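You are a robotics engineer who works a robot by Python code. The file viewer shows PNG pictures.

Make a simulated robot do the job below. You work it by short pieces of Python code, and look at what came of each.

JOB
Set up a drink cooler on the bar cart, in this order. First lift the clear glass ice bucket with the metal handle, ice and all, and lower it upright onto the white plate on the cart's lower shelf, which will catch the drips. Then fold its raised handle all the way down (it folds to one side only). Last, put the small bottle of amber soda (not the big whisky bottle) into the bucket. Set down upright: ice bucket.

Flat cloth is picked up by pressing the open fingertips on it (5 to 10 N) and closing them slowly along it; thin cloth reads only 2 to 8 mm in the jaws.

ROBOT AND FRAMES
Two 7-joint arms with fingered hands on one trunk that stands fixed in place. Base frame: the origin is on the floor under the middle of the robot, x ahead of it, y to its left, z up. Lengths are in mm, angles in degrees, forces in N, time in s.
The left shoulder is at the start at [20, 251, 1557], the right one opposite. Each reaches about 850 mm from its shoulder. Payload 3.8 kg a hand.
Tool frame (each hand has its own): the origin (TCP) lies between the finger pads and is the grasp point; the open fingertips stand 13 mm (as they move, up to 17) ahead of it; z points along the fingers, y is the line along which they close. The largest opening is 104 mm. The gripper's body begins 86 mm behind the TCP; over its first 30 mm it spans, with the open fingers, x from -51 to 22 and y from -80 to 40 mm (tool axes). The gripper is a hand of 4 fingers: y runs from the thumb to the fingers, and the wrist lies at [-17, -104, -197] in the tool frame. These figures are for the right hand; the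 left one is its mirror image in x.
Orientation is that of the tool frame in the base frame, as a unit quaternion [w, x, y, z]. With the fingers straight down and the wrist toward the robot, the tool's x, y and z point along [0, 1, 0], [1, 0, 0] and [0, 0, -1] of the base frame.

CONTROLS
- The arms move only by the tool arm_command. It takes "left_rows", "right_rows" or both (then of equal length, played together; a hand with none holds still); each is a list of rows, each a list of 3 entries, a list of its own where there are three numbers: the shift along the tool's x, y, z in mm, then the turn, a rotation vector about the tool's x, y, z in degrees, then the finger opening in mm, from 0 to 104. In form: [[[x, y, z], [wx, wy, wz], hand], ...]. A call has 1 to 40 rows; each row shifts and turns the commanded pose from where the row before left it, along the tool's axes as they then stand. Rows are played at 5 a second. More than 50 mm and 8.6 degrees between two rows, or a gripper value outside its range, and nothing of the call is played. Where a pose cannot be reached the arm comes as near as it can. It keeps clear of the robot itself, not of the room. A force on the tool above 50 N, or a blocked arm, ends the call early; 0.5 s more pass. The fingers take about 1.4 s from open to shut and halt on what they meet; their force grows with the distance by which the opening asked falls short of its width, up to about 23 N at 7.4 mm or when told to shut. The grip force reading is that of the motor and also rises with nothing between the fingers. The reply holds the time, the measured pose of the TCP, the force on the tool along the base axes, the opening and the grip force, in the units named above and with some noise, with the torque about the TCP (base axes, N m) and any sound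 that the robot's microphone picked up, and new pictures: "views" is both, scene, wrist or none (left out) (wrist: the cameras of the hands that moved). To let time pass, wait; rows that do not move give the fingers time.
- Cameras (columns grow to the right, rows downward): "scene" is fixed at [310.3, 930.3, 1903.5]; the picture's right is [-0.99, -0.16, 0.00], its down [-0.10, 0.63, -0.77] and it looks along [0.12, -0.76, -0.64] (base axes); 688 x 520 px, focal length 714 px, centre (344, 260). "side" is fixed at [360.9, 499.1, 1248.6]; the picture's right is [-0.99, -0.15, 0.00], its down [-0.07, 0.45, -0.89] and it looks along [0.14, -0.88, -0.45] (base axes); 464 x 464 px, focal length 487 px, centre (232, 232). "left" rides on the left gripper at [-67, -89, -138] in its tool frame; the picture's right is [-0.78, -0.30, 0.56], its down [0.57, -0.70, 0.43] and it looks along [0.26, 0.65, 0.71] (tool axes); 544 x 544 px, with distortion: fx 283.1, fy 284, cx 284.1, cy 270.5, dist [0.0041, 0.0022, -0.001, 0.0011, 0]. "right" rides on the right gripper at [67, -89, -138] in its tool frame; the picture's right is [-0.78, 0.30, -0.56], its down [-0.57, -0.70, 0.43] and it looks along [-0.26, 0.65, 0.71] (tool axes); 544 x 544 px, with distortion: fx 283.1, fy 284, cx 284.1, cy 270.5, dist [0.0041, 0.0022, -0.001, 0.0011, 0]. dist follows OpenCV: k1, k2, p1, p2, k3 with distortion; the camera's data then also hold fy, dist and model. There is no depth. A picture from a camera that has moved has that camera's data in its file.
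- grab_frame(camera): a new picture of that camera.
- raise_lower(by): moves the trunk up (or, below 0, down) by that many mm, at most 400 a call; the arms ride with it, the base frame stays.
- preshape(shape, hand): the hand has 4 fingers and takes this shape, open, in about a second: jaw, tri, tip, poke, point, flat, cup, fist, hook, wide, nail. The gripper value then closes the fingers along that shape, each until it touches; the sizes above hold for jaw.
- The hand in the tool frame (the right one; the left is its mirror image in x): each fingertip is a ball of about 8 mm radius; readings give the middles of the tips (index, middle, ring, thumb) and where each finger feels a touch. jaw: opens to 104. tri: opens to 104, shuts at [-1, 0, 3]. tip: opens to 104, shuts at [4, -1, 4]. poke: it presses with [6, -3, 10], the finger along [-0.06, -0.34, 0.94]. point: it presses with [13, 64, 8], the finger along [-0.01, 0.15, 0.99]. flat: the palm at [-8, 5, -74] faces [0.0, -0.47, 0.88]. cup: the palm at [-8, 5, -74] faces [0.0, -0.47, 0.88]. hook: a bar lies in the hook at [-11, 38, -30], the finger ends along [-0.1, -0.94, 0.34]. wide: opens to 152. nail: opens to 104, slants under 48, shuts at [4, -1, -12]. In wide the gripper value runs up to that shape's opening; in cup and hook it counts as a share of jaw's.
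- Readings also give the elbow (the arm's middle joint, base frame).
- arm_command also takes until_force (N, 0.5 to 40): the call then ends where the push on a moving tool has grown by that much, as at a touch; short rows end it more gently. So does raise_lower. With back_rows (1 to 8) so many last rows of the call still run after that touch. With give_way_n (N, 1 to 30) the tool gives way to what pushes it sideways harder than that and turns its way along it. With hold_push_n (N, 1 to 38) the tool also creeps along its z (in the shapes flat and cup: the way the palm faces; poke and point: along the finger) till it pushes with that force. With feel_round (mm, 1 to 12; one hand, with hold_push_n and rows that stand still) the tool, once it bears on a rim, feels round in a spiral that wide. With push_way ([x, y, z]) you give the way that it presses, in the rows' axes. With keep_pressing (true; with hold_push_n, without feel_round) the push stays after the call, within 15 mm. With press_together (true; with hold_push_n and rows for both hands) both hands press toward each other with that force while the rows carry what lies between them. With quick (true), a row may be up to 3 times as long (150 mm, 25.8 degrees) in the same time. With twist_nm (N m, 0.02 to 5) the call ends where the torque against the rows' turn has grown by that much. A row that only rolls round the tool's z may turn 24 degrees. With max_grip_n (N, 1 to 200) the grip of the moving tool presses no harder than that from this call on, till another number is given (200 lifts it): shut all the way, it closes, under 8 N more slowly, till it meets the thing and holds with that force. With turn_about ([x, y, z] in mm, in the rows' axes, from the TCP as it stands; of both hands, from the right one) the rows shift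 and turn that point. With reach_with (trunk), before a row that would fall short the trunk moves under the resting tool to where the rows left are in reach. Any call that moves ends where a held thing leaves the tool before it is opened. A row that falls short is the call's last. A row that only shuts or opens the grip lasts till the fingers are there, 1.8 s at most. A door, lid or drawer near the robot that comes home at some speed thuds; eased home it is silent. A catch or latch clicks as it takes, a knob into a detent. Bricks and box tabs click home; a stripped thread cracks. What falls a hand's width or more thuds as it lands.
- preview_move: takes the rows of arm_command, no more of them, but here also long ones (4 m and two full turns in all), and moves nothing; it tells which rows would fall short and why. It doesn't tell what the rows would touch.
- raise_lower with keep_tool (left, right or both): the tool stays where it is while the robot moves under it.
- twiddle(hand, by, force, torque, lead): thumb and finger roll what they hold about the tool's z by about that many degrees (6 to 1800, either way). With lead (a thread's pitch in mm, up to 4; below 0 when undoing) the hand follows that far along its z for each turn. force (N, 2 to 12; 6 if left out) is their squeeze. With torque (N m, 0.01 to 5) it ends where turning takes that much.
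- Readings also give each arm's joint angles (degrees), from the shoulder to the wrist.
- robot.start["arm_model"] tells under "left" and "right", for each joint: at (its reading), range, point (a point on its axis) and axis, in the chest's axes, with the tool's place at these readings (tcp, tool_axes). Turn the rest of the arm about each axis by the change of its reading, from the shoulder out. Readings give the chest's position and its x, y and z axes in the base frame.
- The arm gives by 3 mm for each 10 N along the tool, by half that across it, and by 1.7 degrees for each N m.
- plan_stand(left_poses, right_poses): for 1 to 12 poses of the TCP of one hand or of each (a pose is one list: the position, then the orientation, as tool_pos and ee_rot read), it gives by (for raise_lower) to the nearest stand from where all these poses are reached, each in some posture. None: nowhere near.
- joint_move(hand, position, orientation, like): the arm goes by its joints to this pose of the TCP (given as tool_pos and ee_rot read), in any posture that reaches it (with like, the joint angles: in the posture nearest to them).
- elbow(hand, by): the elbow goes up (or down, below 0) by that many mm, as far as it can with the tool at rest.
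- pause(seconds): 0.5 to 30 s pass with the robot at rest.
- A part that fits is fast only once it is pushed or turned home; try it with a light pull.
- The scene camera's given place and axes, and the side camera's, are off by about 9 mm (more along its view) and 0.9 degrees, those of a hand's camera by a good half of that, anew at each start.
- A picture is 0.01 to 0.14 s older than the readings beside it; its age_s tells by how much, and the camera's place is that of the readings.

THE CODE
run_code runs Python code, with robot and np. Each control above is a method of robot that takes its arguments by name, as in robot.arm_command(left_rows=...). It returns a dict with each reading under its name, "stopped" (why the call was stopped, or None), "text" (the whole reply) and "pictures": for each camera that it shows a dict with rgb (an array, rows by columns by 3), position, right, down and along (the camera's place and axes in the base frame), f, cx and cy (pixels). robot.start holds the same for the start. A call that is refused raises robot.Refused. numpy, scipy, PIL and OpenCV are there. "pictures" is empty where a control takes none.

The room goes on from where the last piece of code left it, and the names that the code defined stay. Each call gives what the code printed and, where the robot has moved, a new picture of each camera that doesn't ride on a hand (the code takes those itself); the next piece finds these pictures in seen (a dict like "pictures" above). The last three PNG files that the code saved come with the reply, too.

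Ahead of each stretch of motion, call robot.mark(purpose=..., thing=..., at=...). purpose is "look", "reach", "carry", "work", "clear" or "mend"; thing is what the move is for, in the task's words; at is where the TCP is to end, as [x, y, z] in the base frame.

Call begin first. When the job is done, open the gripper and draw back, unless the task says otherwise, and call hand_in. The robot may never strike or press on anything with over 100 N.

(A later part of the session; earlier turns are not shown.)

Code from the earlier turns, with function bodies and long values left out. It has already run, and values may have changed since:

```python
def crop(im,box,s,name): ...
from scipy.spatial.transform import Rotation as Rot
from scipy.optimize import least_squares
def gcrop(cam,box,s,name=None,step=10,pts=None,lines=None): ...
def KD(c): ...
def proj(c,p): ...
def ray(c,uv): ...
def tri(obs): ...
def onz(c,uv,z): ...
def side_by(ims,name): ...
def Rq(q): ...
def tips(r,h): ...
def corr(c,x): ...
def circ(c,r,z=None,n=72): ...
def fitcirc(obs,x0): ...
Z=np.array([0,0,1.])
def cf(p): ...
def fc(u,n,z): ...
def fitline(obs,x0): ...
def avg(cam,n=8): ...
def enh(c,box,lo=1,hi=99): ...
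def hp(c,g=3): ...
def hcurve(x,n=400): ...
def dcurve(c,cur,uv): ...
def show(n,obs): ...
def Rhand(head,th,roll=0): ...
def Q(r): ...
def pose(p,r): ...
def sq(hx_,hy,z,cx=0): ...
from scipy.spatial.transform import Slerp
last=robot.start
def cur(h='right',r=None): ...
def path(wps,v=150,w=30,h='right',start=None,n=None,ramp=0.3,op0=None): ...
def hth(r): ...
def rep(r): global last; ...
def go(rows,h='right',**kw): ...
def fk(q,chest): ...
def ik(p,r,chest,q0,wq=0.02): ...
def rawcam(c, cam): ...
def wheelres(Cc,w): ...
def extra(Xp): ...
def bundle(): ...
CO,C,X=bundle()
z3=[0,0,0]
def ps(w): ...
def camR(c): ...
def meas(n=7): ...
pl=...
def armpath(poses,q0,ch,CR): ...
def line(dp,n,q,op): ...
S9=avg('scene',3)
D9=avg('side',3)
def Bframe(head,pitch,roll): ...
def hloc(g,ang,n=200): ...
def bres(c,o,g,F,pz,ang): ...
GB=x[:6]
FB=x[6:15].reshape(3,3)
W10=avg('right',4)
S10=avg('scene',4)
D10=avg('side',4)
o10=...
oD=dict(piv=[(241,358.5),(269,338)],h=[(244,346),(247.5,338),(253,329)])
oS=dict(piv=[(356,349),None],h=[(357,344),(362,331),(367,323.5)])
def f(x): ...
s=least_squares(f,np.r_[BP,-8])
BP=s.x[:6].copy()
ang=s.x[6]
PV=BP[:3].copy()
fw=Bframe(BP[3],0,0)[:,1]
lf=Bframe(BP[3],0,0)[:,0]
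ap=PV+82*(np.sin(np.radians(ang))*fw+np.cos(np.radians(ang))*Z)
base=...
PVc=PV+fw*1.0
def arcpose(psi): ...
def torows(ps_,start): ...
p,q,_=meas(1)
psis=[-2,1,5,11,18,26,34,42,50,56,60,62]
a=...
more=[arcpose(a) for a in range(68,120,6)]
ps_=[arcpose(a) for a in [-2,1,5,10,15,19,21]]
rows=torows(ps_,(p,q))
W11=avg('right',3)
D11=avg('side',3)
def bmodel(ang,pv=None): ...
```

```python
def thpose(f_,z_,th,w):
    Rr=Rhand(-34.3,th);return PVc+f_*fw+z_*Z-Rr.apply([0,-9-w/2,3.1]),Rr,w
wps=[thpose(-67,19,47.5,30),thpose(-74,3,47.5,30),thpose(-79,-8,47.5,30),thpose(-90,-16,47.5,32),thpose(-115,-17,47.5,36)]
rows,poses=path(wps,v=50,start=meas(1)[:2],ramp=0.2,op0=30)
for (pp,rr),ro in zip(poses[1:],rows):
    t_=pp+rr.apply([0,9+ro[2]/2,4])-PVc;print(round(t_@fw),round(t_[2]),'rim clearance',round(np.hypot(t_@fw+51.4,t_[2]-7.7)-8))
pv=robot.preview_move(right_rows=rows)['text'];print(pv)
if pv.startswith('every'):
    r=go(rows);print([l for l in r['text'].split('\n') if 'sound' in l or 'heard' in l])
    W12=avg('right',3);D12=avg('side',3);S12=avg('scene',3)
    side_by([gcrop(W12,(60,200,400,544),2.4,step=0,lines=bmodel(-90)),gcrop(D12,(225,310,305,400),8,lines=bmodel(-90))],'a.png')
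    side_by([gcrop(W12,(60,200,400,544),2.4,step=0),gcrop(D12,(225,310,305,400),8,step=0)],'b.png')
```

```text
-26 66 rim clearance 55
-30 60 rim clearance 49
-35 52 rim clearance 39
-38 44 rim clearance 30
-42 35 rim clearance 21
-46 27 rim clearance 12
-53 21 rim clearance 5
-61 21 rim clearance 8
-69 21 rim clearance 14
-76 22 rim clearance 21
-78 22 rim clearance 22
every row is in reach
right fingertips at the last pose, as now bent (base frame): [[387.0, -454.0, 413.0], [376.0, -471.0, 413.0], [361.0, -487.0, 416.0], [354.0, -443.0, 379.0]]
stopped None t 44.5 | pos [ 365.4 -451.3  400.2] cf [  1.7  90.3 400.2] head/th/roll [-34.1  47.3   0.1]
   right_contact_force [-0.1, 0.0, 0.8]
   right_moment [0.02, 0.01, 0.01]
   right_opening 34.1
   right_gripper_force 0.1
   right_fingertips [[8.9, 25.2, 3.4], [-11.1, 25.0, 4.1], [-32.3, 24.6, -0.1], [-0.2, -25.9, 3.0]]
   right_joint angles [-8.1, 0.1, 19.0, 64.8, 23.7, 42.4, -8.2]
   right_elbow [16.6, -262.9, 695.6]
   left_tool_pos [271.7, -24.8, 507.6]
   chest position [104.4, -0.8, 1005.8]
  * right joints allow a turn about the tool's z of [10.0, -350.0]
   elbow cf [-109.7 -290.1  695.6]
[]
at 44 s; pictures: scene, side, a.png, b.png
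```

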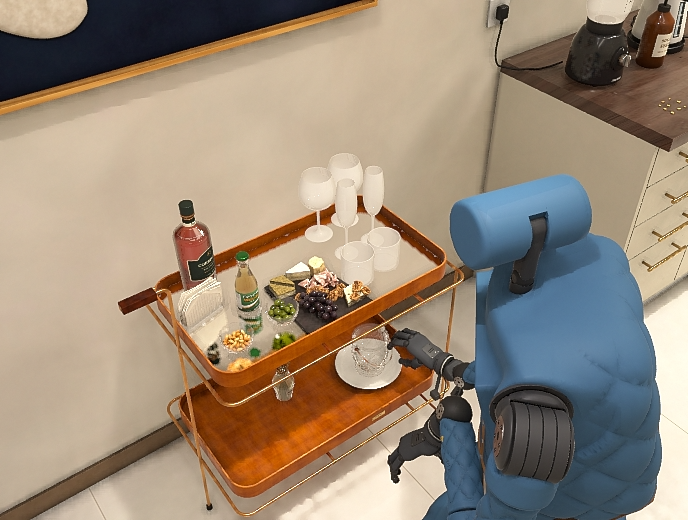

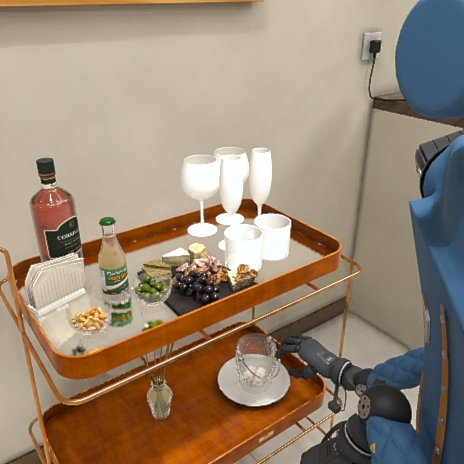

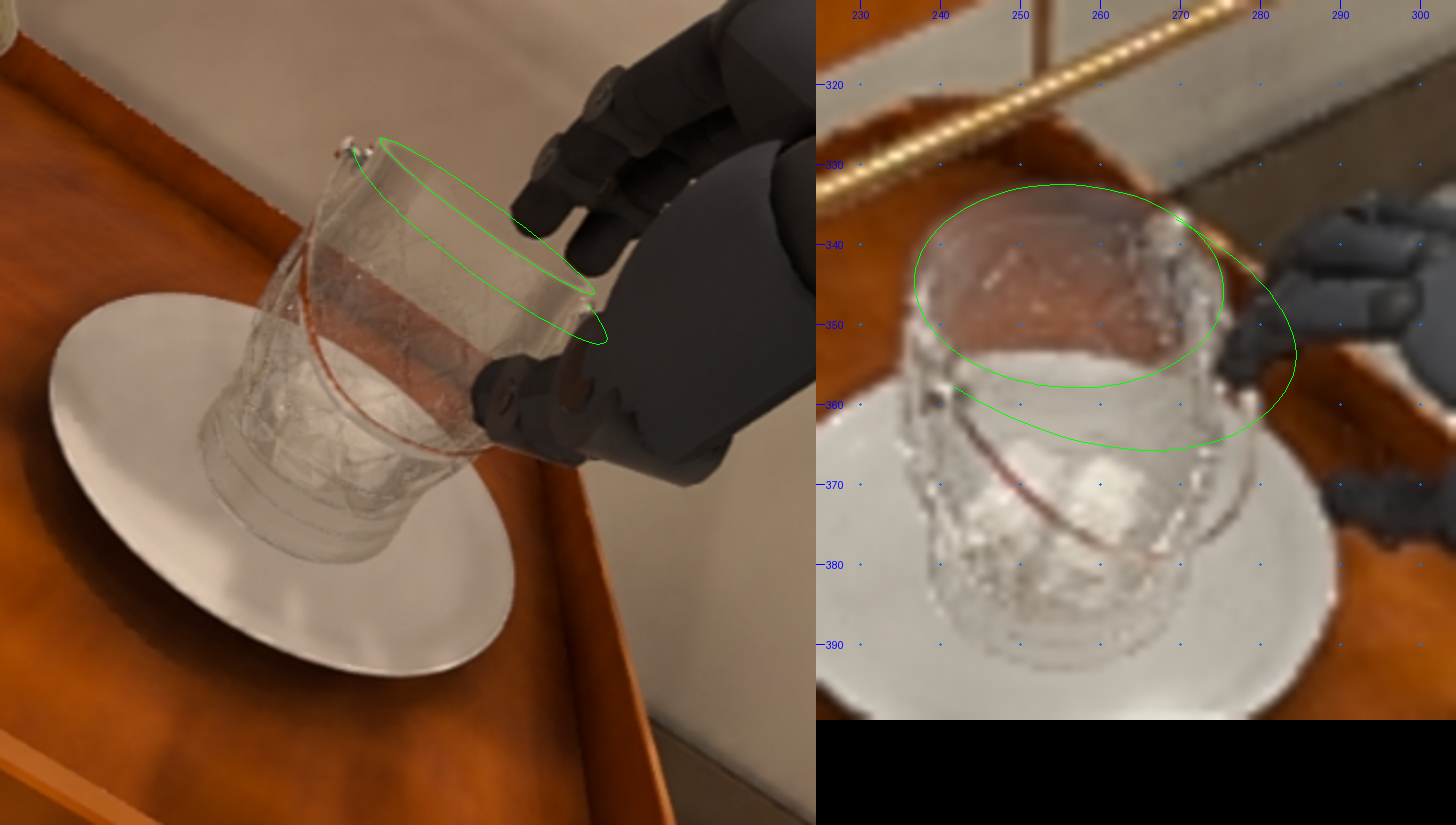

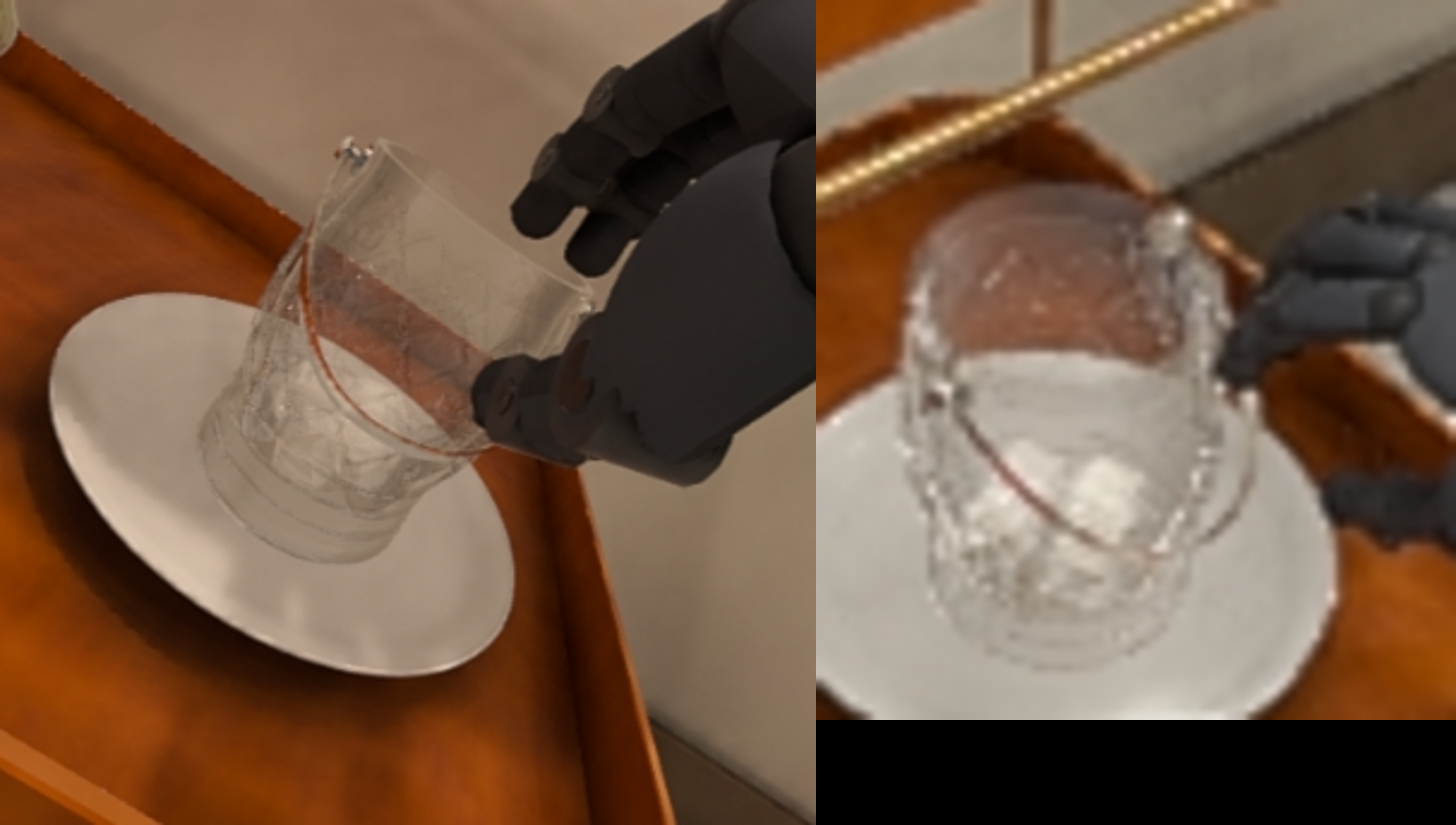

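```python
gcrop(hp(W12,1.6),(130,245,330,445),6,'a.png')
o12=dict(piv=[(205.5,262.5),(305,330)],h=[(189.5,293),(186.3,312),(188.5,335),(198,359),(214,377),(235,387),(253,389.3)],rim=[(219,257.7),(307,320)])
oD=dict(piv=[(241,358.5),(269,338)],h=[(246,365.5),(254,374),(260,377.3),(266,378.8),(275,375),(279,367)])
def f(x): return np.r_[bres(W12,o12,GB,FB,x[:6],x[6]),0.8*np.array(bres(D12,oD,GB,FB,x[:6],x[6])),x[4]/1,x[5]/1]
s=least_squares(f,np.r_[BP,-125]);print(s.x.round(1),s.fun.round(1));BP2=s.x[:6].copy();a2=s.x[6]
B=Bframe(*BP2[3:6]);w_=lambda x:np.asarray(x)@B.T+BP2[:3]
ML=[w_(hloc(GB,a2,40)),w_(circ([0,0,7.7],51.4)),w_(circ([0,0,-35],55)),w_(circ([0,0,-55],54)),w_(circ([0,0,-128],44)),circ(pl[0],101.5)]
gcrop(hp(W12,1.6),(70,245,330,490),4.5,'b.png',lines=ML,step=0)
```

```text
[ 442.6 -502.   392.3  -35.9    0.3    0.4 -134.7] [-0.3 -0.2  0.6 -0.8  0.3  0.2  1.1  0.8  0.4  0.4  1.5  1.1  1.3  1.4
  0.6  2.1  0.5  1.7  1.1  0.1  0.1  0.5  0.2  0.3  0.4]
at 44 s; pictures: a.png, b.png
```

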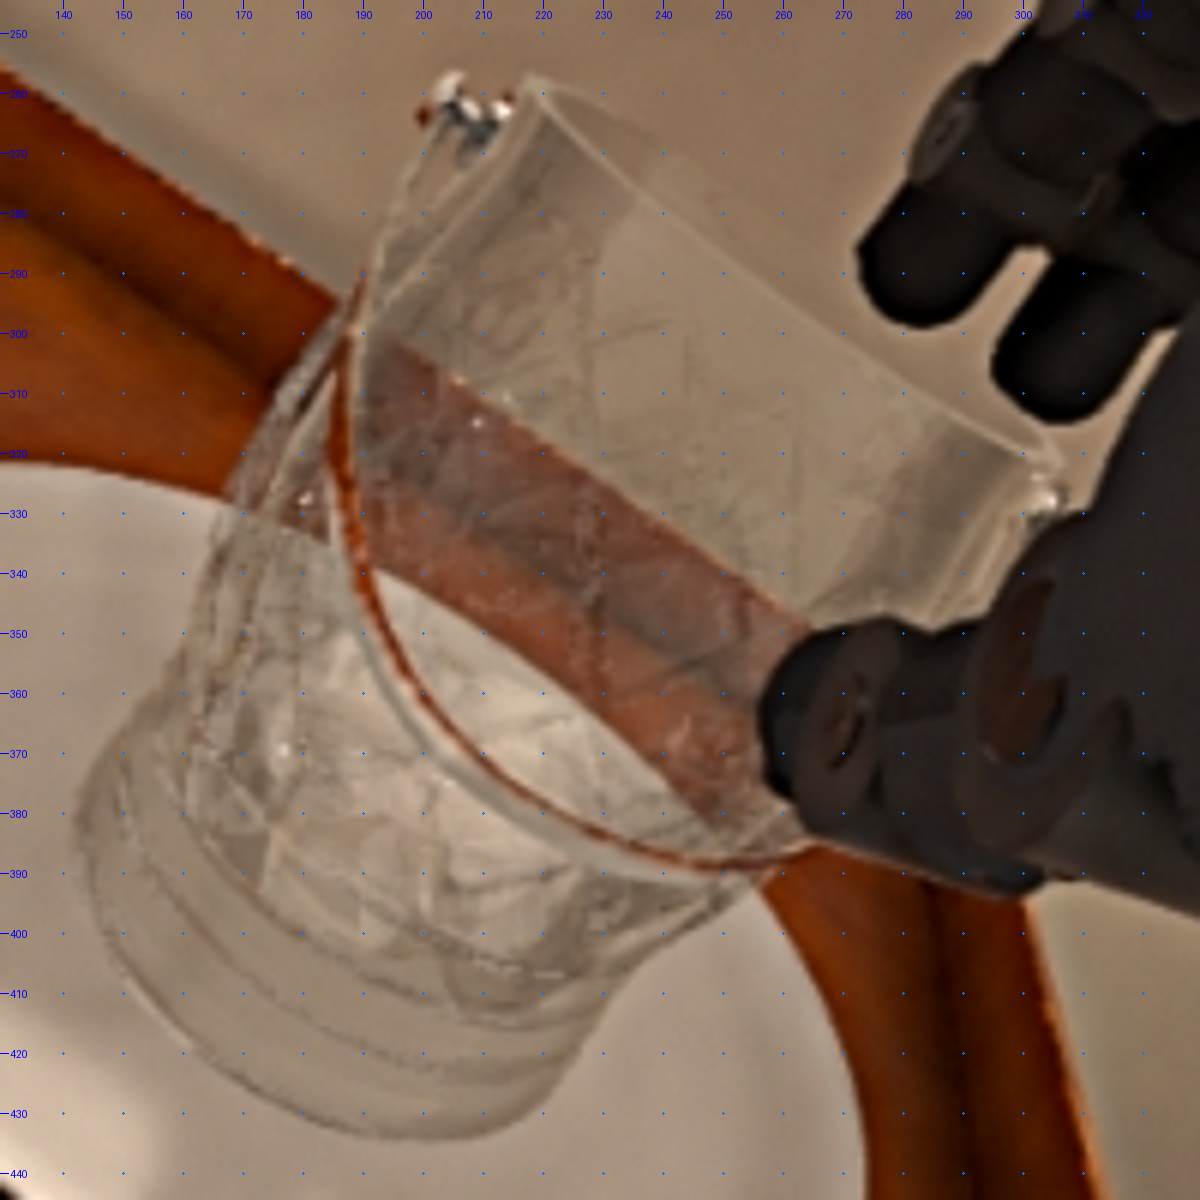

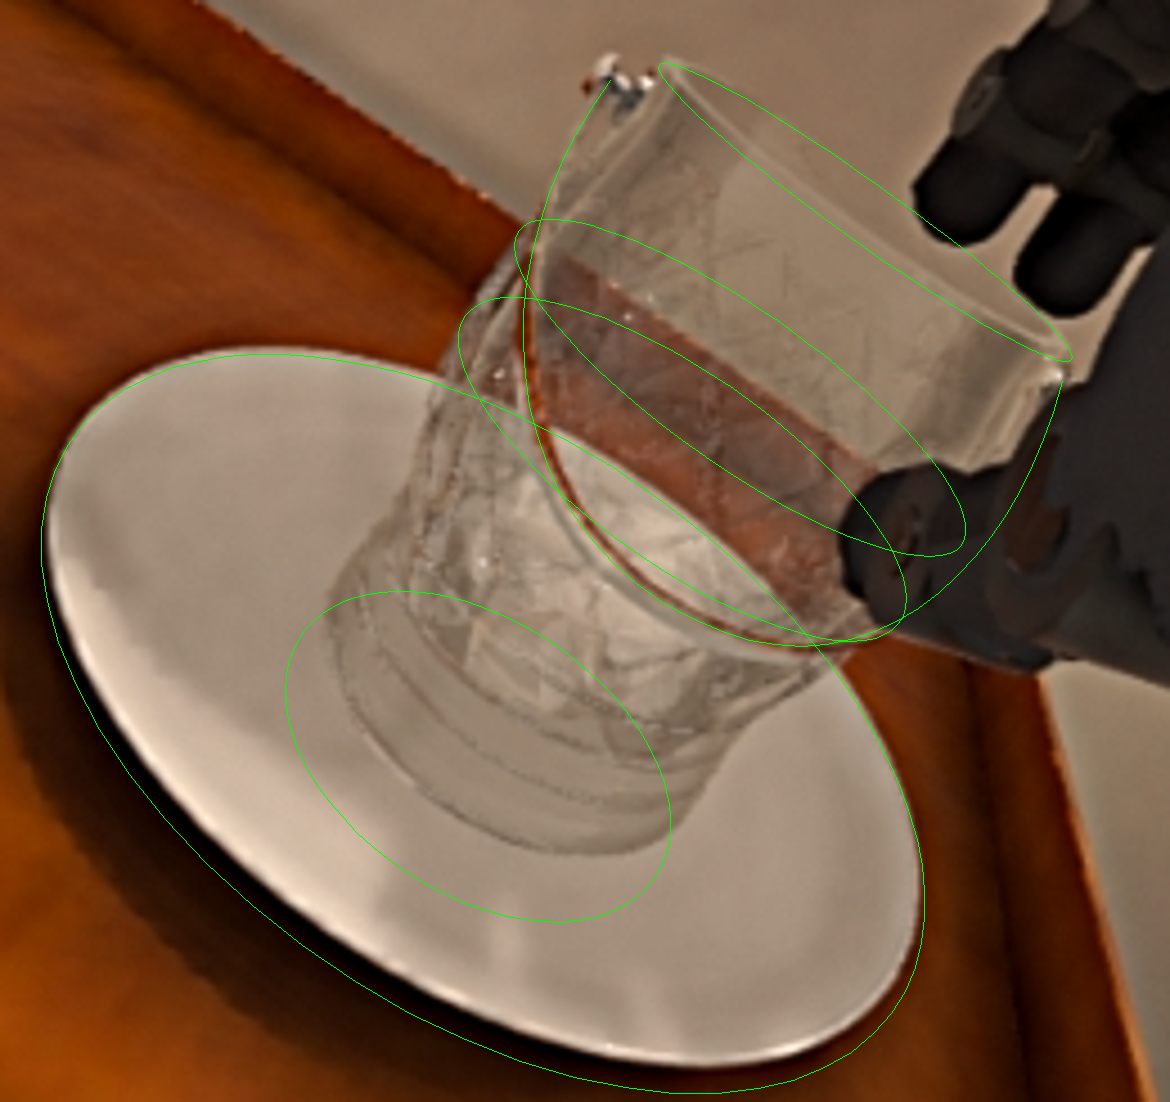

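```python
cp=X['cap'];Sc,Dc,Lc,Rc=C['S'],C['D'],C['L'],C['R'];W2c=C['W2']
ol=tri([(Sc,(281,310)),(Dc,(151,286)),(Rc,(191,187)),(Lc,(409,194))])[0];print(ol)
ML=[circ(cp,14.5,cp[2]-5),circ(cp,12,cp[2]-13),circ(cp,12,cp[2]-33),circ(cp,16,cp[2]-54),circ(cp,25.5,cp[2]-95),circ(cp,25.5,686),circ(ol,40,760)]
side_by([gcrop(D12,(15,205,185,345),5,lines=ML),gcrop(W2c,(0,315,110,490),4,lines=ML)],'a.png')
side_by([gcrop(Rc,(140,110,280,225),5.5,lines=ML),gcrop(Lc,(335,105,440,220),5.5,lines=ML)],'b.png')
gcrop(S12,(170,240,310,365),7,'c.png',lines=ML)
```

```text
[ 623.6 -228.2  745.9]
at 44 s; pictures: a.png, b.png, c.png
```

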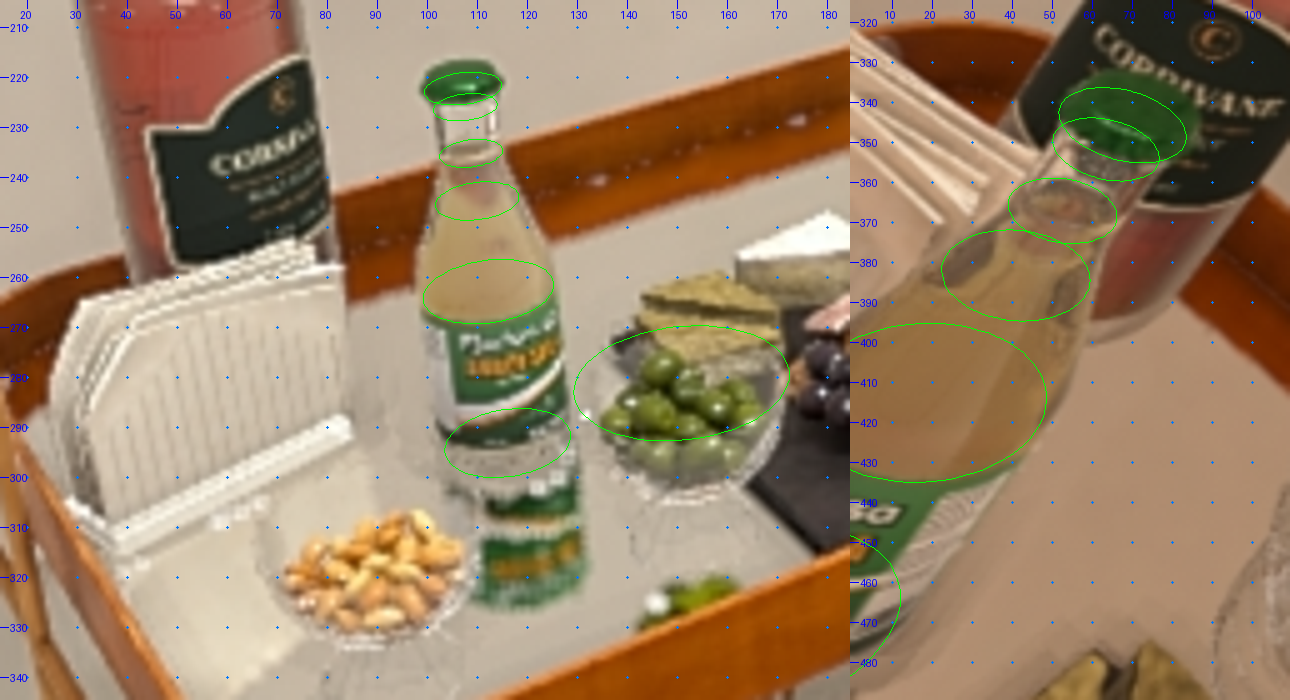

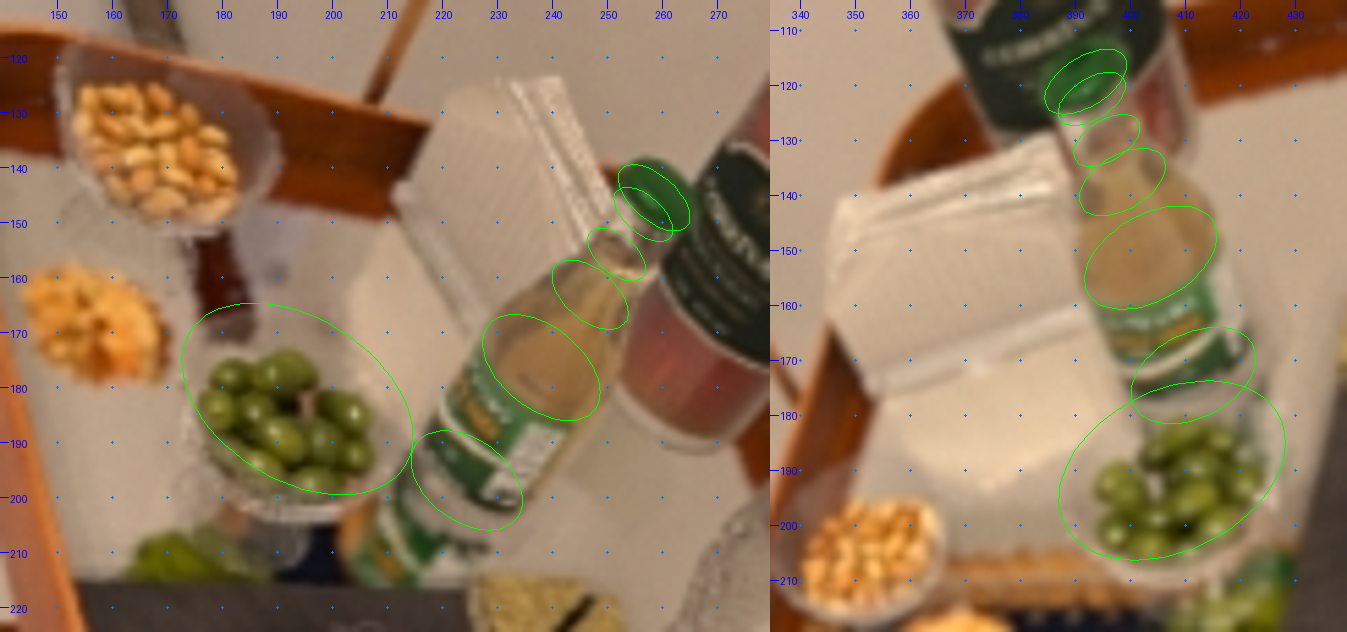

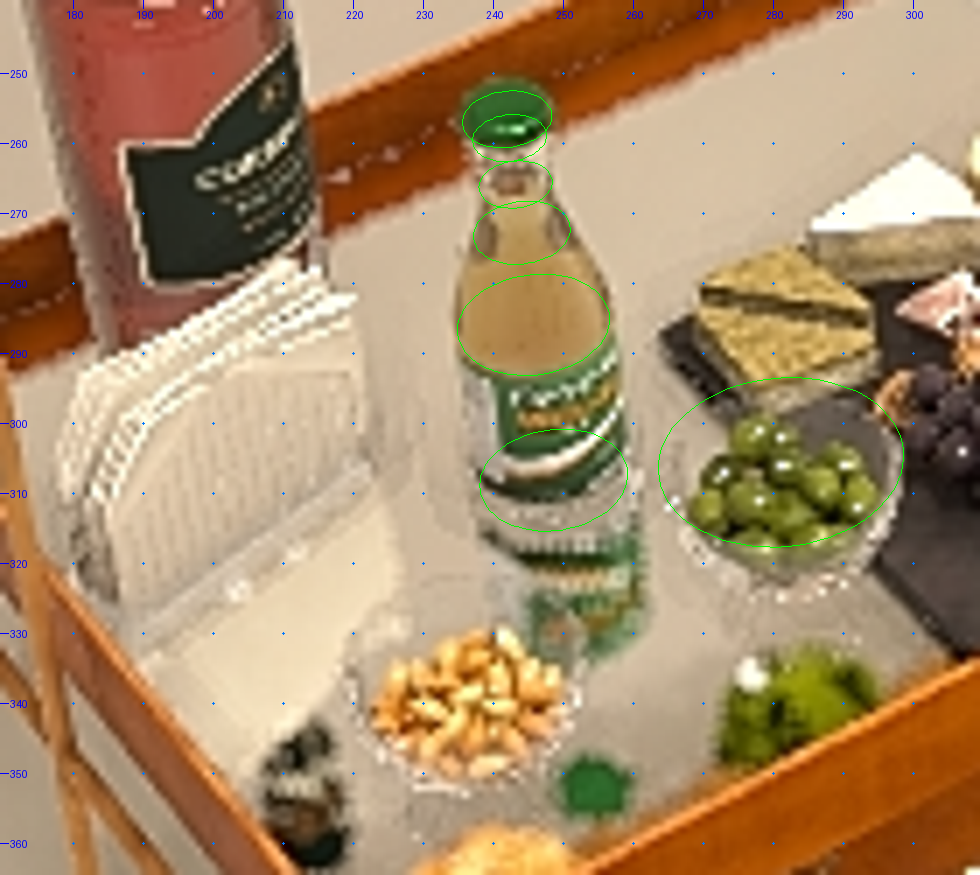

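```python
def Rside(head,pitch):
    h=np.radians(head);t=np.radians(pitch);f=np.array([np.cos(h),np.sin(h),0])
    z=f*np.cos(t)-Z*np.sin(t);x=f*np.sin(t)+Z*np.cos(t);return Rot.from_matrix(np.c_[x,np.cross(z,x),z])
print('napkin corner',[ (a:=tri([(Sc,(220,282)),(Dc,(83,258))])[0]),cf(a)],[(a:=tri([(Sc,(211,277)),(Dc,(74,253))])[0]),cf(a)])
# camera body relative to the tool
cb=tri([(S9,(403.5,359.5)),(D9,(295,373.5))])[0];print('cam cube in tool',Rhand(-34.7,49.9).inv().apply(cb-[454.8,-512.3,464.8]).round())
p,q,_=meas(1)
Rend=Rside(45,8)
sl=Slerp([0,1],Rot.concatenate([q,Rend]))
wps=[(fc(25,40,425),sl(0.12),45),(fc(105,-55,490),sl(0.55),58),(fc(190,-105,560),Rend,66)]
rows,poses=path(wps,v=170,w=32,start=(p,q),ramp=0.22,op0=36)
print(len(rows),max(np.linalg.norm(a[1]) for a in rows));print(robot.preview_move(right_rows=rows)['text'])
def parts(pp,rr,w=66):
    d=dict(fing=[10,8+w/2,4],ring=[-35,8+w/2,0],thumb=[0,-8-w/2,3],knuck=[0,55,-60],cam=[67,-89,-138],wrist=[-17,-104,-197])
    return ' '.join(f"{k}{cf(pp+rr.apply(v)).round().astype(int).tolist()}" for k,v in d.items())
for pp,rr in poses[::3]+poses[-1:]: print(parts(pp,rr))
ch=np.array(last['chest position']);CR=Rot.from_matrix(np.array(last['chest axes']).T)
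armpath(poses[::3]+poses[-1:],last['right_joint angles'],ch,CR)
Lp,Lq=cur('left');print('left cam',Lp+Lq.apply([-67,-89,-138]),'left wrist',Lp+Lq.apply([17,-104,-197]),tips(last,'left').round(),'right cam end',poses[-1][0]+poses[-1][1].apply([67,-89,-138]))
```

```text
napkin corner [array([ 782.4, -282.5,  764.1]), array([415. , 268. , 764.1])] [array([ 807.4, -294.7,  766.4]), array([423.9, 294.3, 766.4])]
cam cube in tool [ -39. -166.   -3.]
18 6.433979017684157
every row is in reach
right fingertips at the last pose, as now bent (base frame): [[379.0, -195.0, 566.0], [377.0, -196.0, 547.0], [372.0, -201.0, 526.0], [341.0, -160.0, 558.0]]
fing[18, 119, 429] ring[-27, 124, 431] thumb[-2, 66, 369] knuck[1, 84, 482] cam[39, -80, 429] wrist[-54, -118, 458]
fing[30, 86, 443] ring[-15, 93, 442] thumb[13, 30, 385] knuck[7, 55, 497] cam[43, -114, 457] wrist[-52, -146, 479]
fing[67, 31, 476] ring[25, 41, 461] thumb[60, -33, 424] knuck[28, 11, 526] cam[55, -164, 522] wrist[-46, -186, 523]
fing[102, -10, 503] ring[67, 0, 477] thumb[101, -81, 462] knuck[50, -18, 543] cam[56, -192, 574] wrist[-44, -206, 550]
fing[139, -40, 532] ring[114, -33, 495] thumb[140, -118, 503] knuck[78, -38, 556] cam[56, -203, 614] wrist[-36, -215, 566]
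fing[180, -59, 559] ring[165, -57, 516] thumb[179, -141, 544] knuck[115, -48, 565] cam[60, -199, 639] wrist[-17, -213, 571]
fing[195, -64, 569] ring[185, -64, 525] thumb[193, -146, 560] knuck[130, -50, 568] cam[63, -195, 646] wrist[-7, -210, 571]
fing[195, -64, 569] ring[185, -64, 525] thumb[193, -146, 560] knuck[130, -50, 568] cam[63, -195, 646] wrist[-7, -210, 571]
[  2.4  90.8 401.2] [-34.2  47.4   0. ] q [-8.  0. 19. 65. 24. 42. -8.] 0.0 elb [-106.4 -291.2  695.3] wr [ -53.3 -117.8  457.5] rail 221
[ 15.7  56.8 416.3] [-32.5  45.3   5.9] q [-14.  -2.  17.  75.  25.  38.  -5.] 0.0 elb [-121.4 -324.4  708.9] wr [ -52.1 -146.5  478.8] rail 233
[ 57.2  -1.5 450.6] [-28.6  41.9  22.7] q [-25.  -1.   9.  90.  30.  30.   5.] 0.0 elb [-156.7 -360.3  738.6] wr [ -46.  -185.9  522.3] rail 238
[ 95.7 -45.5 481.9] [-26.1  41.8  40.6] q [-31.   4.   0.  98.  35.  28.  18.] 0.0 elb [-193.5 -358.2  759.2] wr [ -43.3 -206.4  549.8] rail 240
[134.3 -79.  514.7] [-25.5  45.4  58.5] q [-32.  12.  -8. 102.  39.  28.  32.] 0.0 elb [-221.2 -333.5  767.6] wr [ -35.1 -215.1  565.7] rail 240
[ 174.9 -100.   547.6] [-32.   48.1  75.9] q [-29.  19. -17. 103.  41.  31.  46.] 0.0 elb [-231.1 -295.7  761.6] wr [ -16.  -213.1  570.9] rail 237
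[ 190. -105.  560.] [-45.   0.  82.] q [-26.  21. -20. 103.  41.  33.  52.] 0.0 elb [-230.1 -279.9  756.7] wr [  -6.4 -210.4  570.8] rail 234
[ 190. -105.  560.] [-45.   0.  82.] q [-26.  21. -20. 103.  41.  33.  52.] 0.0 elb [-230.1 -279.9  756.7] wr [  -6.4 -210.4  570.8] rail 234
left cam [222.55594569 -91.68823151 664.331702  ] left wrist [223.5925427   -7.61271378 725.09544764] [[328. -37. 489.]
 [328. -13. 488.]
 [329.  11. 492.]
 [213. -25. 523.]] right cam end [ 206.04538091 -207.19800627  645.55384854]
at 44 s; pictures: scene, side
```

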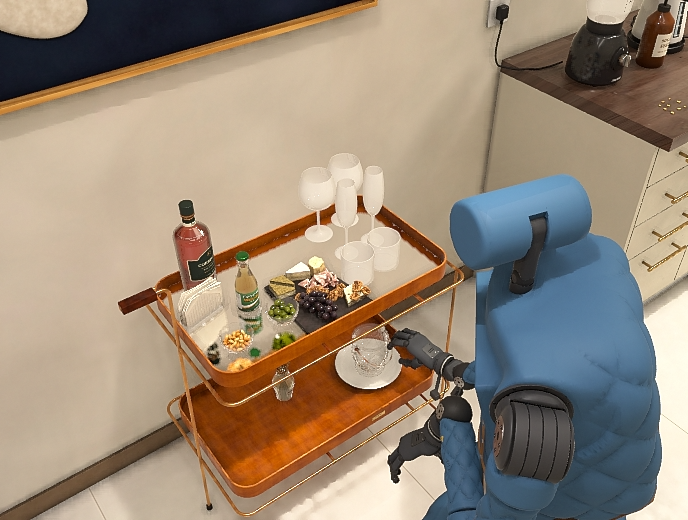

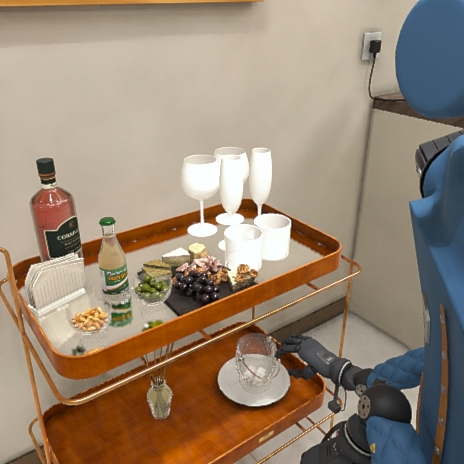

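```python
GB_=np.array([cp[0],cp[1],833.])
robot.mark(purpose='reach',thing='small bottle of amber soda',at=GB_.round().tolist())
r=go(rows)
D13=avg('side',2);S13=avg('scene',2);p,q,_=meas(1);cpos=p+q.apply([67,-89,-138])
side_by([gcrop(D13,(230,310,430,464),4,step=0,pts=[p,cpos]),gcrop(S13,(340,310,500,460),4,step=0,pts=[p,cpos])],'a.png')
if r['stopped'] is None and np.linalg.norm(p-fc(190,-105,560))<8:
    r=robot.raise_lower(by=200);rep(r);print(r['chest axes'],r['trunk travel left (down, up)'])
```

```text
stopped None t 48.3 | pos [ 356.5 -179.6  558.3] cf [ 188.6 -107.1  558.3] head/th/roll [-46.1 -10.7  81.9]
   right_contact_force [-0.2, 0.5, 0.7]
   right_moment [0.01, 0.0, 0.01]
   right_opening 66.6
   right_gripper_force 0.1
   right_fingertips [[10.3, 40.0, 4.8], [-11.0, 40.5, 3.4], [-33.3, 41.0, -0.2], [0.1, -41.7, 2.8]]
   right_joint angles [-26.1, 22.2, -21.5, 103.4, 43.2, 33.4, 50.8]
   right_elbow [-59.7, -361.6, 760.1]
   left_tool_pos [271.7, -24.8, 507.7]
   chest position [104.5, -0.8, 1005.3]
  * right joints allow a turn about the tool's z of [30.0, -360.0]
   elbow cf [-233.5 -274.9  760.1]
stopped the arm was blocked (arm near the robot's body); the commanded pose is now the measured one t 48.9 | pos [ 356.4 -179.7  558. ] cf [ 188.4 -107.1  558. ] head/th/roll [-45.6  -7.3  81.9]
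   right_contact_force [-0.2, 0.3, 0.4]
   right_moment [-0.02, 0.01, 0.01]
   right_opening 66.6
   right_gripper_force 0.0
   right_fingertips [[10.3, 40.0, 4.8], [-11.0, 40.5, 3.4], [-33.3, 41.0, -0.2], [0.1, -41.7, 2.8]]
   right_joint angles [-26.1, 22.2, -21.5, 103.3, 43.2, 33.4, 50.7]
   right_elbow [-59.7, -361.6, 760.1]
   left_tool_pos [271.7, -24.8, 507.7]
   chest position [104.5, -0.8, 1005.3]
  * stops so far 1
   elbow cf [-233.5 -274.9  760.1]
[[0.9616, 0.0002, -0.2743], [0.0, 1.0, 0.0007], [0.2743, -0.0006, 0.9616]] [-156.0, 600.0]
at 49 s; pictures: scene, side, a.png
```

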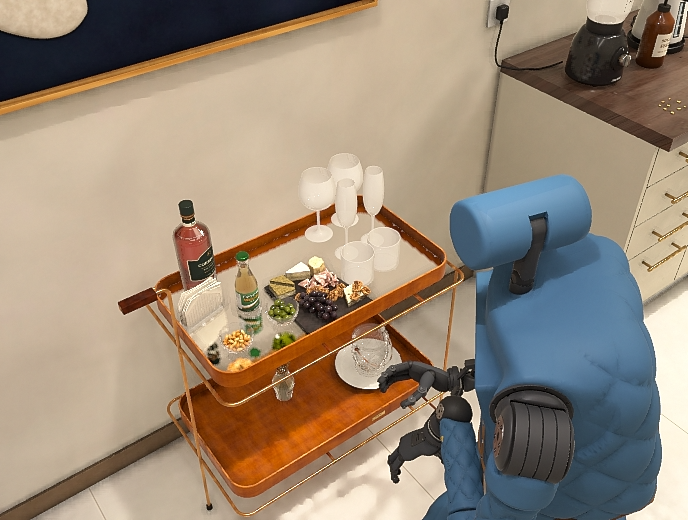

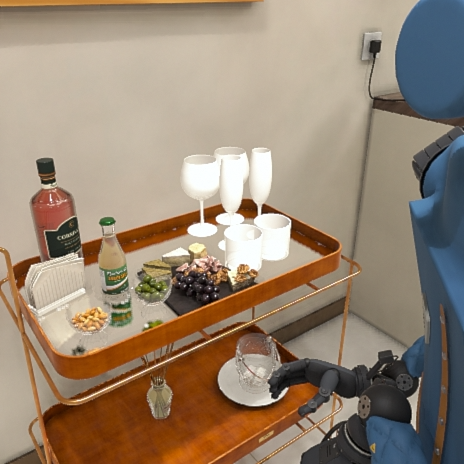

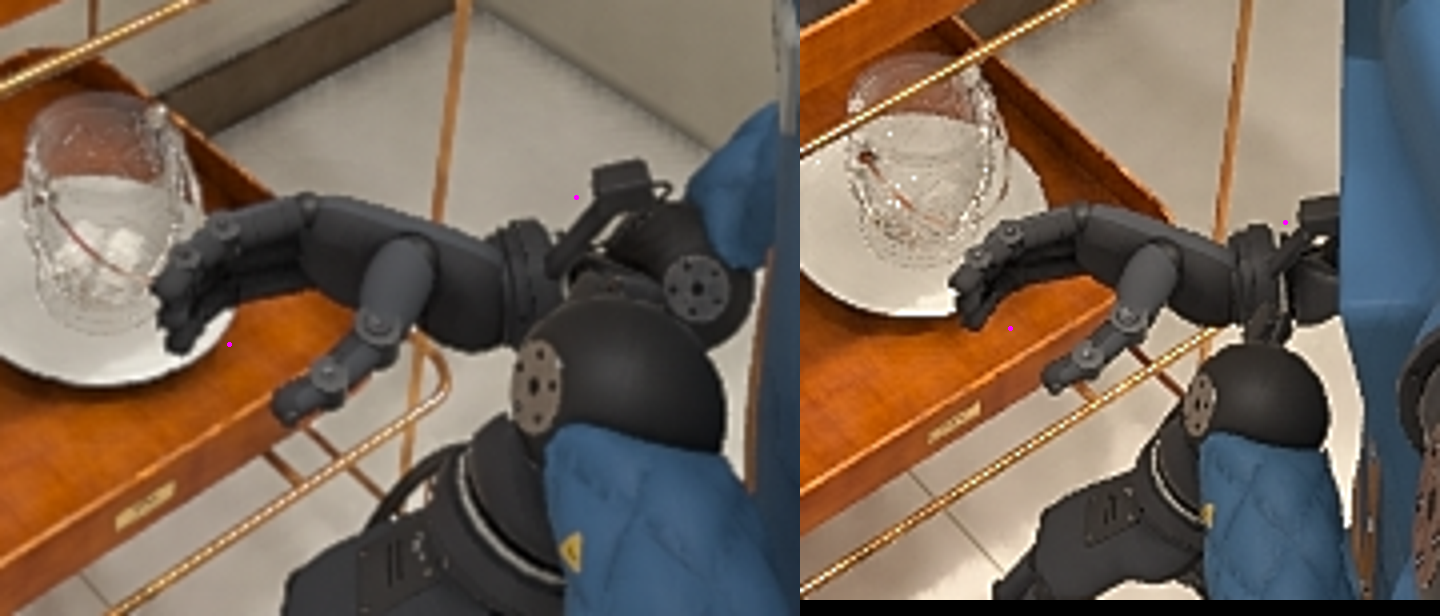

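```python
print(r['text'])
print('--- left out');Lp,Lq=cur('left')
for d in ([0,0,0],[30,0,0],[40,40,0],[0,0,20]):
    print(d,robot.preview_move(left_rows=[[Lq.inv().apply(d).tolist(),z3,104]])['text'].split('\n')[0])
p,q,_=meas(1)
for d in ([0,0,0],[0,0,30],[-15,0,0],[0,15,0],[0,30,0],[-20,20,20],[0,0,100],[0,0,200]):
    print('R',d,robot.preview_move(right_rows=[[q.inv().apply(d).tolist(),z3,66]])['text'].split('\n')[0])
S14=avg('scene',2);D14=avg('side',2)
side_by([gcrop(S14,(380,300,580,520),3.5,step=0),gcrop(D14,(300,280,464,464),4,step=0)],'a.png')
```

```text
time_s: 48.9
left_tool_pos: [271.7, -24.8, 507.7]
left_ee_rot: [-0.094, 0.7, 0.701, -0.095]
left_contact_force: [-0.4, -0.5, 0.6]
left_moment: [-0.02, -0.02, 0.02]
left_opening: 103.4
left_gripper_force: 0.0
left_shape: jaw
left_fingertips: [[-12.0, 58.9, 2.7], [11.3, 59.7, 3.5], [35.3, 59.9, 0.0], [0.1, -60.1, 1.0]]
left_joint angles: [22.1, 11.0, -77.4, 113.5, -12.9, -99.2, 75.3]
left_elbow: [162.2, 284.6, 682.4]
right_tool_pos: [356.4, -179.7, 558.0]
right_ee_rot: [-0.254, 0.697, 0.291, 0.604]
right_contact_force: [-0.2, 0.3, 0.4]
right_moment: [-0.02, 0.01, 0.01]
right_opening: 66.6
right_gripper_force: 0.0
right_shape: jaw
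right_fingertips: [[10.3, 40.0, 4.8], [-11.0, 40.5, 3.4], [-33.3, 41.0, -0.2], [0.1, -41.7, 2.8]]
right_joint angles: [-26.1, 22.2, -21.5, 103.3, 43.2, 33.4, 50.7]
right_elbow: [-59.7, -361.6, 760.1]
trunk travel left (down, up): [-156.0, 600.0]
chest position: [104.5, -0.8, 1005.3]
chest axes: [[0.9616, 0.0002, -0.2743], [0.0, 1.0, 0.0007], [0.2743, -0.0006, 0.9616]]
stops so far: 1
stopped: the arm was blocked (arm near the robot's body); the commanded pose is now the measured one
--- left out
[0, 0, 0] every row is in reach
[30, 0, 0] every row is in reach
[40, 40, 0] every row is in reach
[0, 0, 20] left hand would fall short: row 1 (row 1: the arm would meet the robot's body; short by 20.0 mm and 0.0 degrees; the last pose is in reach with the trunk moved by 50.0 mm; with reach_with the robot looks for a place from which the rows are in reach)
R [0, 0, 0] every row is in reach
R [0, 0, 30] every row is in reach
R [-15, 0, 0] every row is in reach
R [0, 15, 0] every row is in reach
R [0, 30, 0] every row is in reach
R [-20, 20, 20] every row is in reach
R [0, 0, 100] every row is in reach
R [0, 0, 200] right hand would fall short: row 1 (row 1: joint 4 at its end (1 is at the shoulder); short by 18.0 mm and 0.0 degrees; the last pose is in reach with the trunk moved by 50.0 mm; with reach_with the robot looks for a place from which the rows are in reach)
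at 49 s; pictures: scene, side, a.png
```

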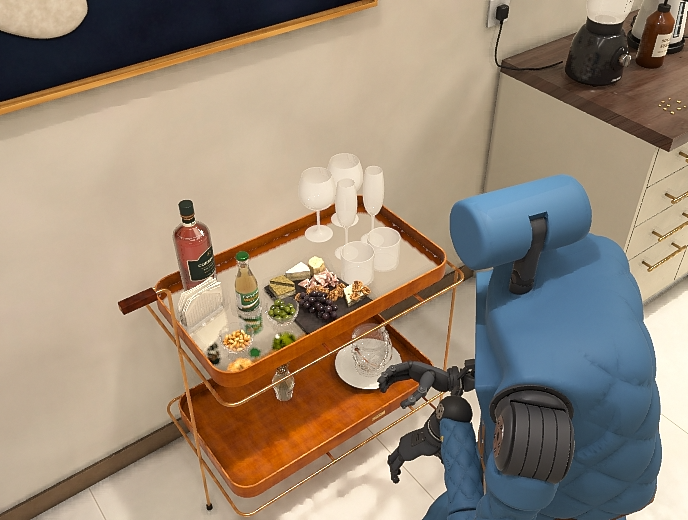

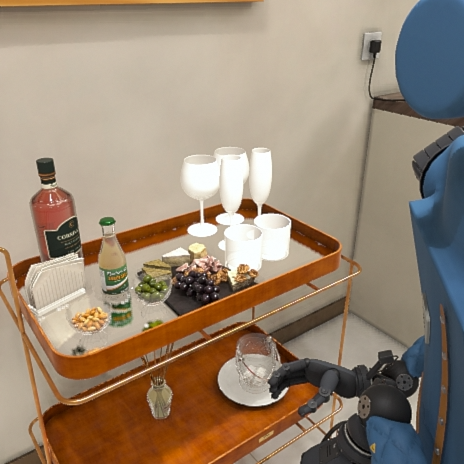

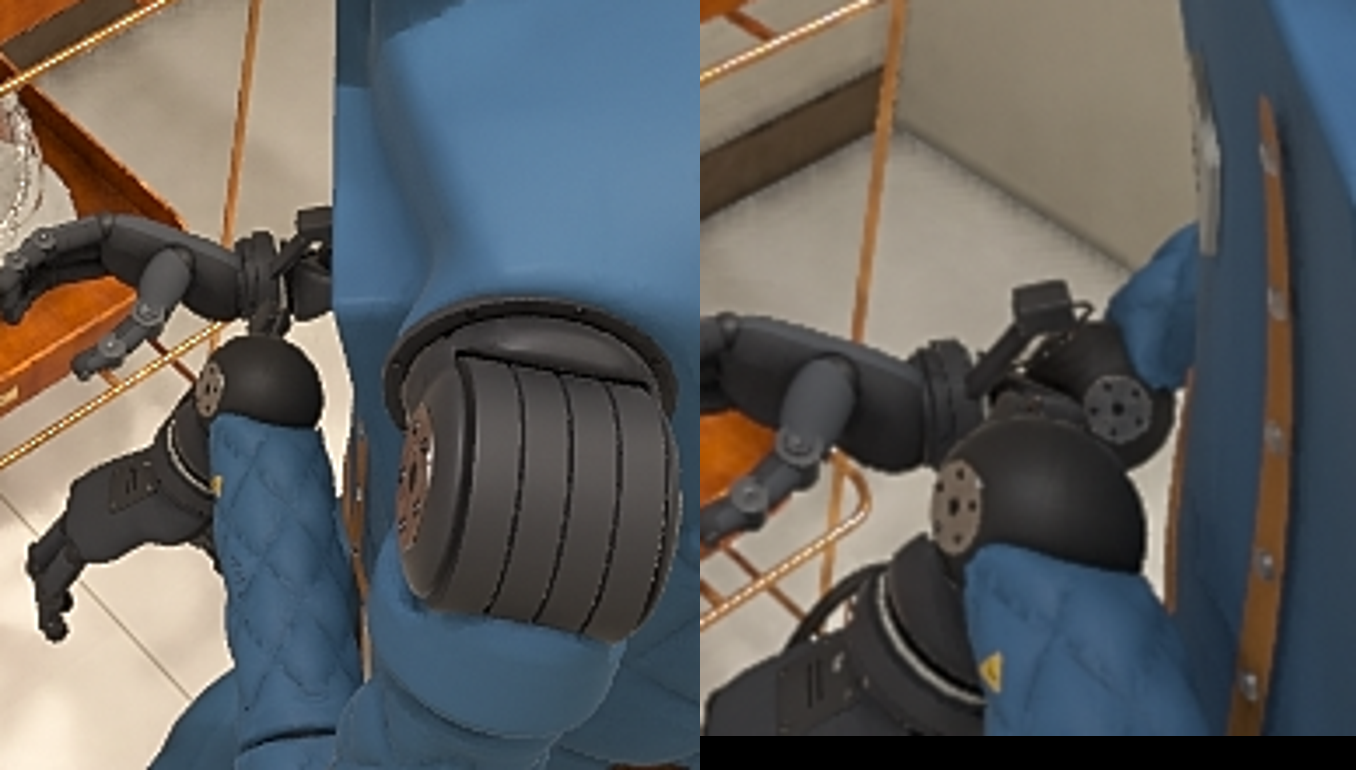

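```python
Lp,Lq=cur('left');tgt=Lp+[55,90,0]
rowsL,_=path([(tgt,Lq,104)],v=150,h='left',start=(Lp,Lq))
pv=robot.preview_move(left_rows=rowsL)['text'];print(pv)
print(robot.preview_move(left_rows=rowsL+[[Lq.inv().apply([-25,0,30]).tolist(),z3,104]])['text'].split('\n')[0])
if pv.startswith('every'):
    robot.mark(purpose='mend',thing='left arm clear of the chest',at=tgt.round().tolist())
    r=go(rowsL,h='left');print(r['left_elbow'],r['left_joint angles'])
    robot.mark(purpose='reach',thing='small bottle of amber soda',at=GB_.round().tolist())
    r=robot.raise_lower(by=200);rep(r);print(r['chest axes'],r['trunk travel left (down, up)'])
```

```text
every row is in reach
left fingertips at the last pose, as now bent (base frame): [[382.0, 54.0, 490.0], [383.0, 77.0, 489.0], [384.0, 101.0, 493.0], [268.0, 66.0, 523.0]]
every row is in reach
stopped None t 51.3 | pos [ 356.4 -179.5  558.1] cf [ 188.6 -107.3  558.1] head/th/roll [-45.6  -7.3  81.9]
   right_contact_force [0.3, 0.7, 0.2]
   right_moment [0.02, 0.02, -0.02]
   right_opening 66.6
   right_gripper_force 0.1
   right_fingertips [[10.3, 40.0, 4.8], [-11.0, 40.5, 3.4], [-33.3, 41.0, -0.2], [0.1, -41.7, 2.8]]
   right_joint angles [-26.2, 22.2, -21.5, 103.3, 43.2, 33.5, 50.7]
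   right_elbow [-59.7, -361.6, 760.1]
   left_tool_pos [324.6, 64.7, 508.3]
   chest position [104.6, -0.4, 1005.3]
  * left joints allow a turn about the tool's z of [270.0, -50.0]
  * stops so far 1
   elbow cf [-233.5 -274.9  760.1]
[180.4, 363.4, 702.3] [24.7, 25.5, -68.9, 121.4, -3.3, -93.1, 70.8]
stopped None t 54.3 | pos [ 357.5 -178.8  756.8] cf [ 189.9 -107.   756.8] head/th/roll [-46.4 -11.9  81.8]
   right_contact_force [-0.3, 0.0, -0.6]
   right_moment [-0.05, 0.02, -0.01]
   right_opening 66.6
   right_gripper_force 0.0
   right_fingertips [[10.3, 40.0, 4.8], [-11.0, 40.5, 3.4], [-33.3, 41.0, -0.2], [0.1, -41.7, 2.8]]
   right_joint angles [-27.4, 19.1, -19.3, 100.1, 45.1, 25.2, 50.1]
   right_elbow [-89.1, -346.7, 929.7]
   left_tool_pos [325.3, 65.6, 707.5]
   chest position [35.5, -0.1, 1206.3]
  * stops so far 1
   elbow cf [-243.6 -306.3  929.7]
[[0.996, 0.0, -0.0896], [0.0, 1.0, 0.0004], [0.0896, -0.0004, 0.996]] [-356.0, 400.0]
at 54 s; pictures: scene, side
```

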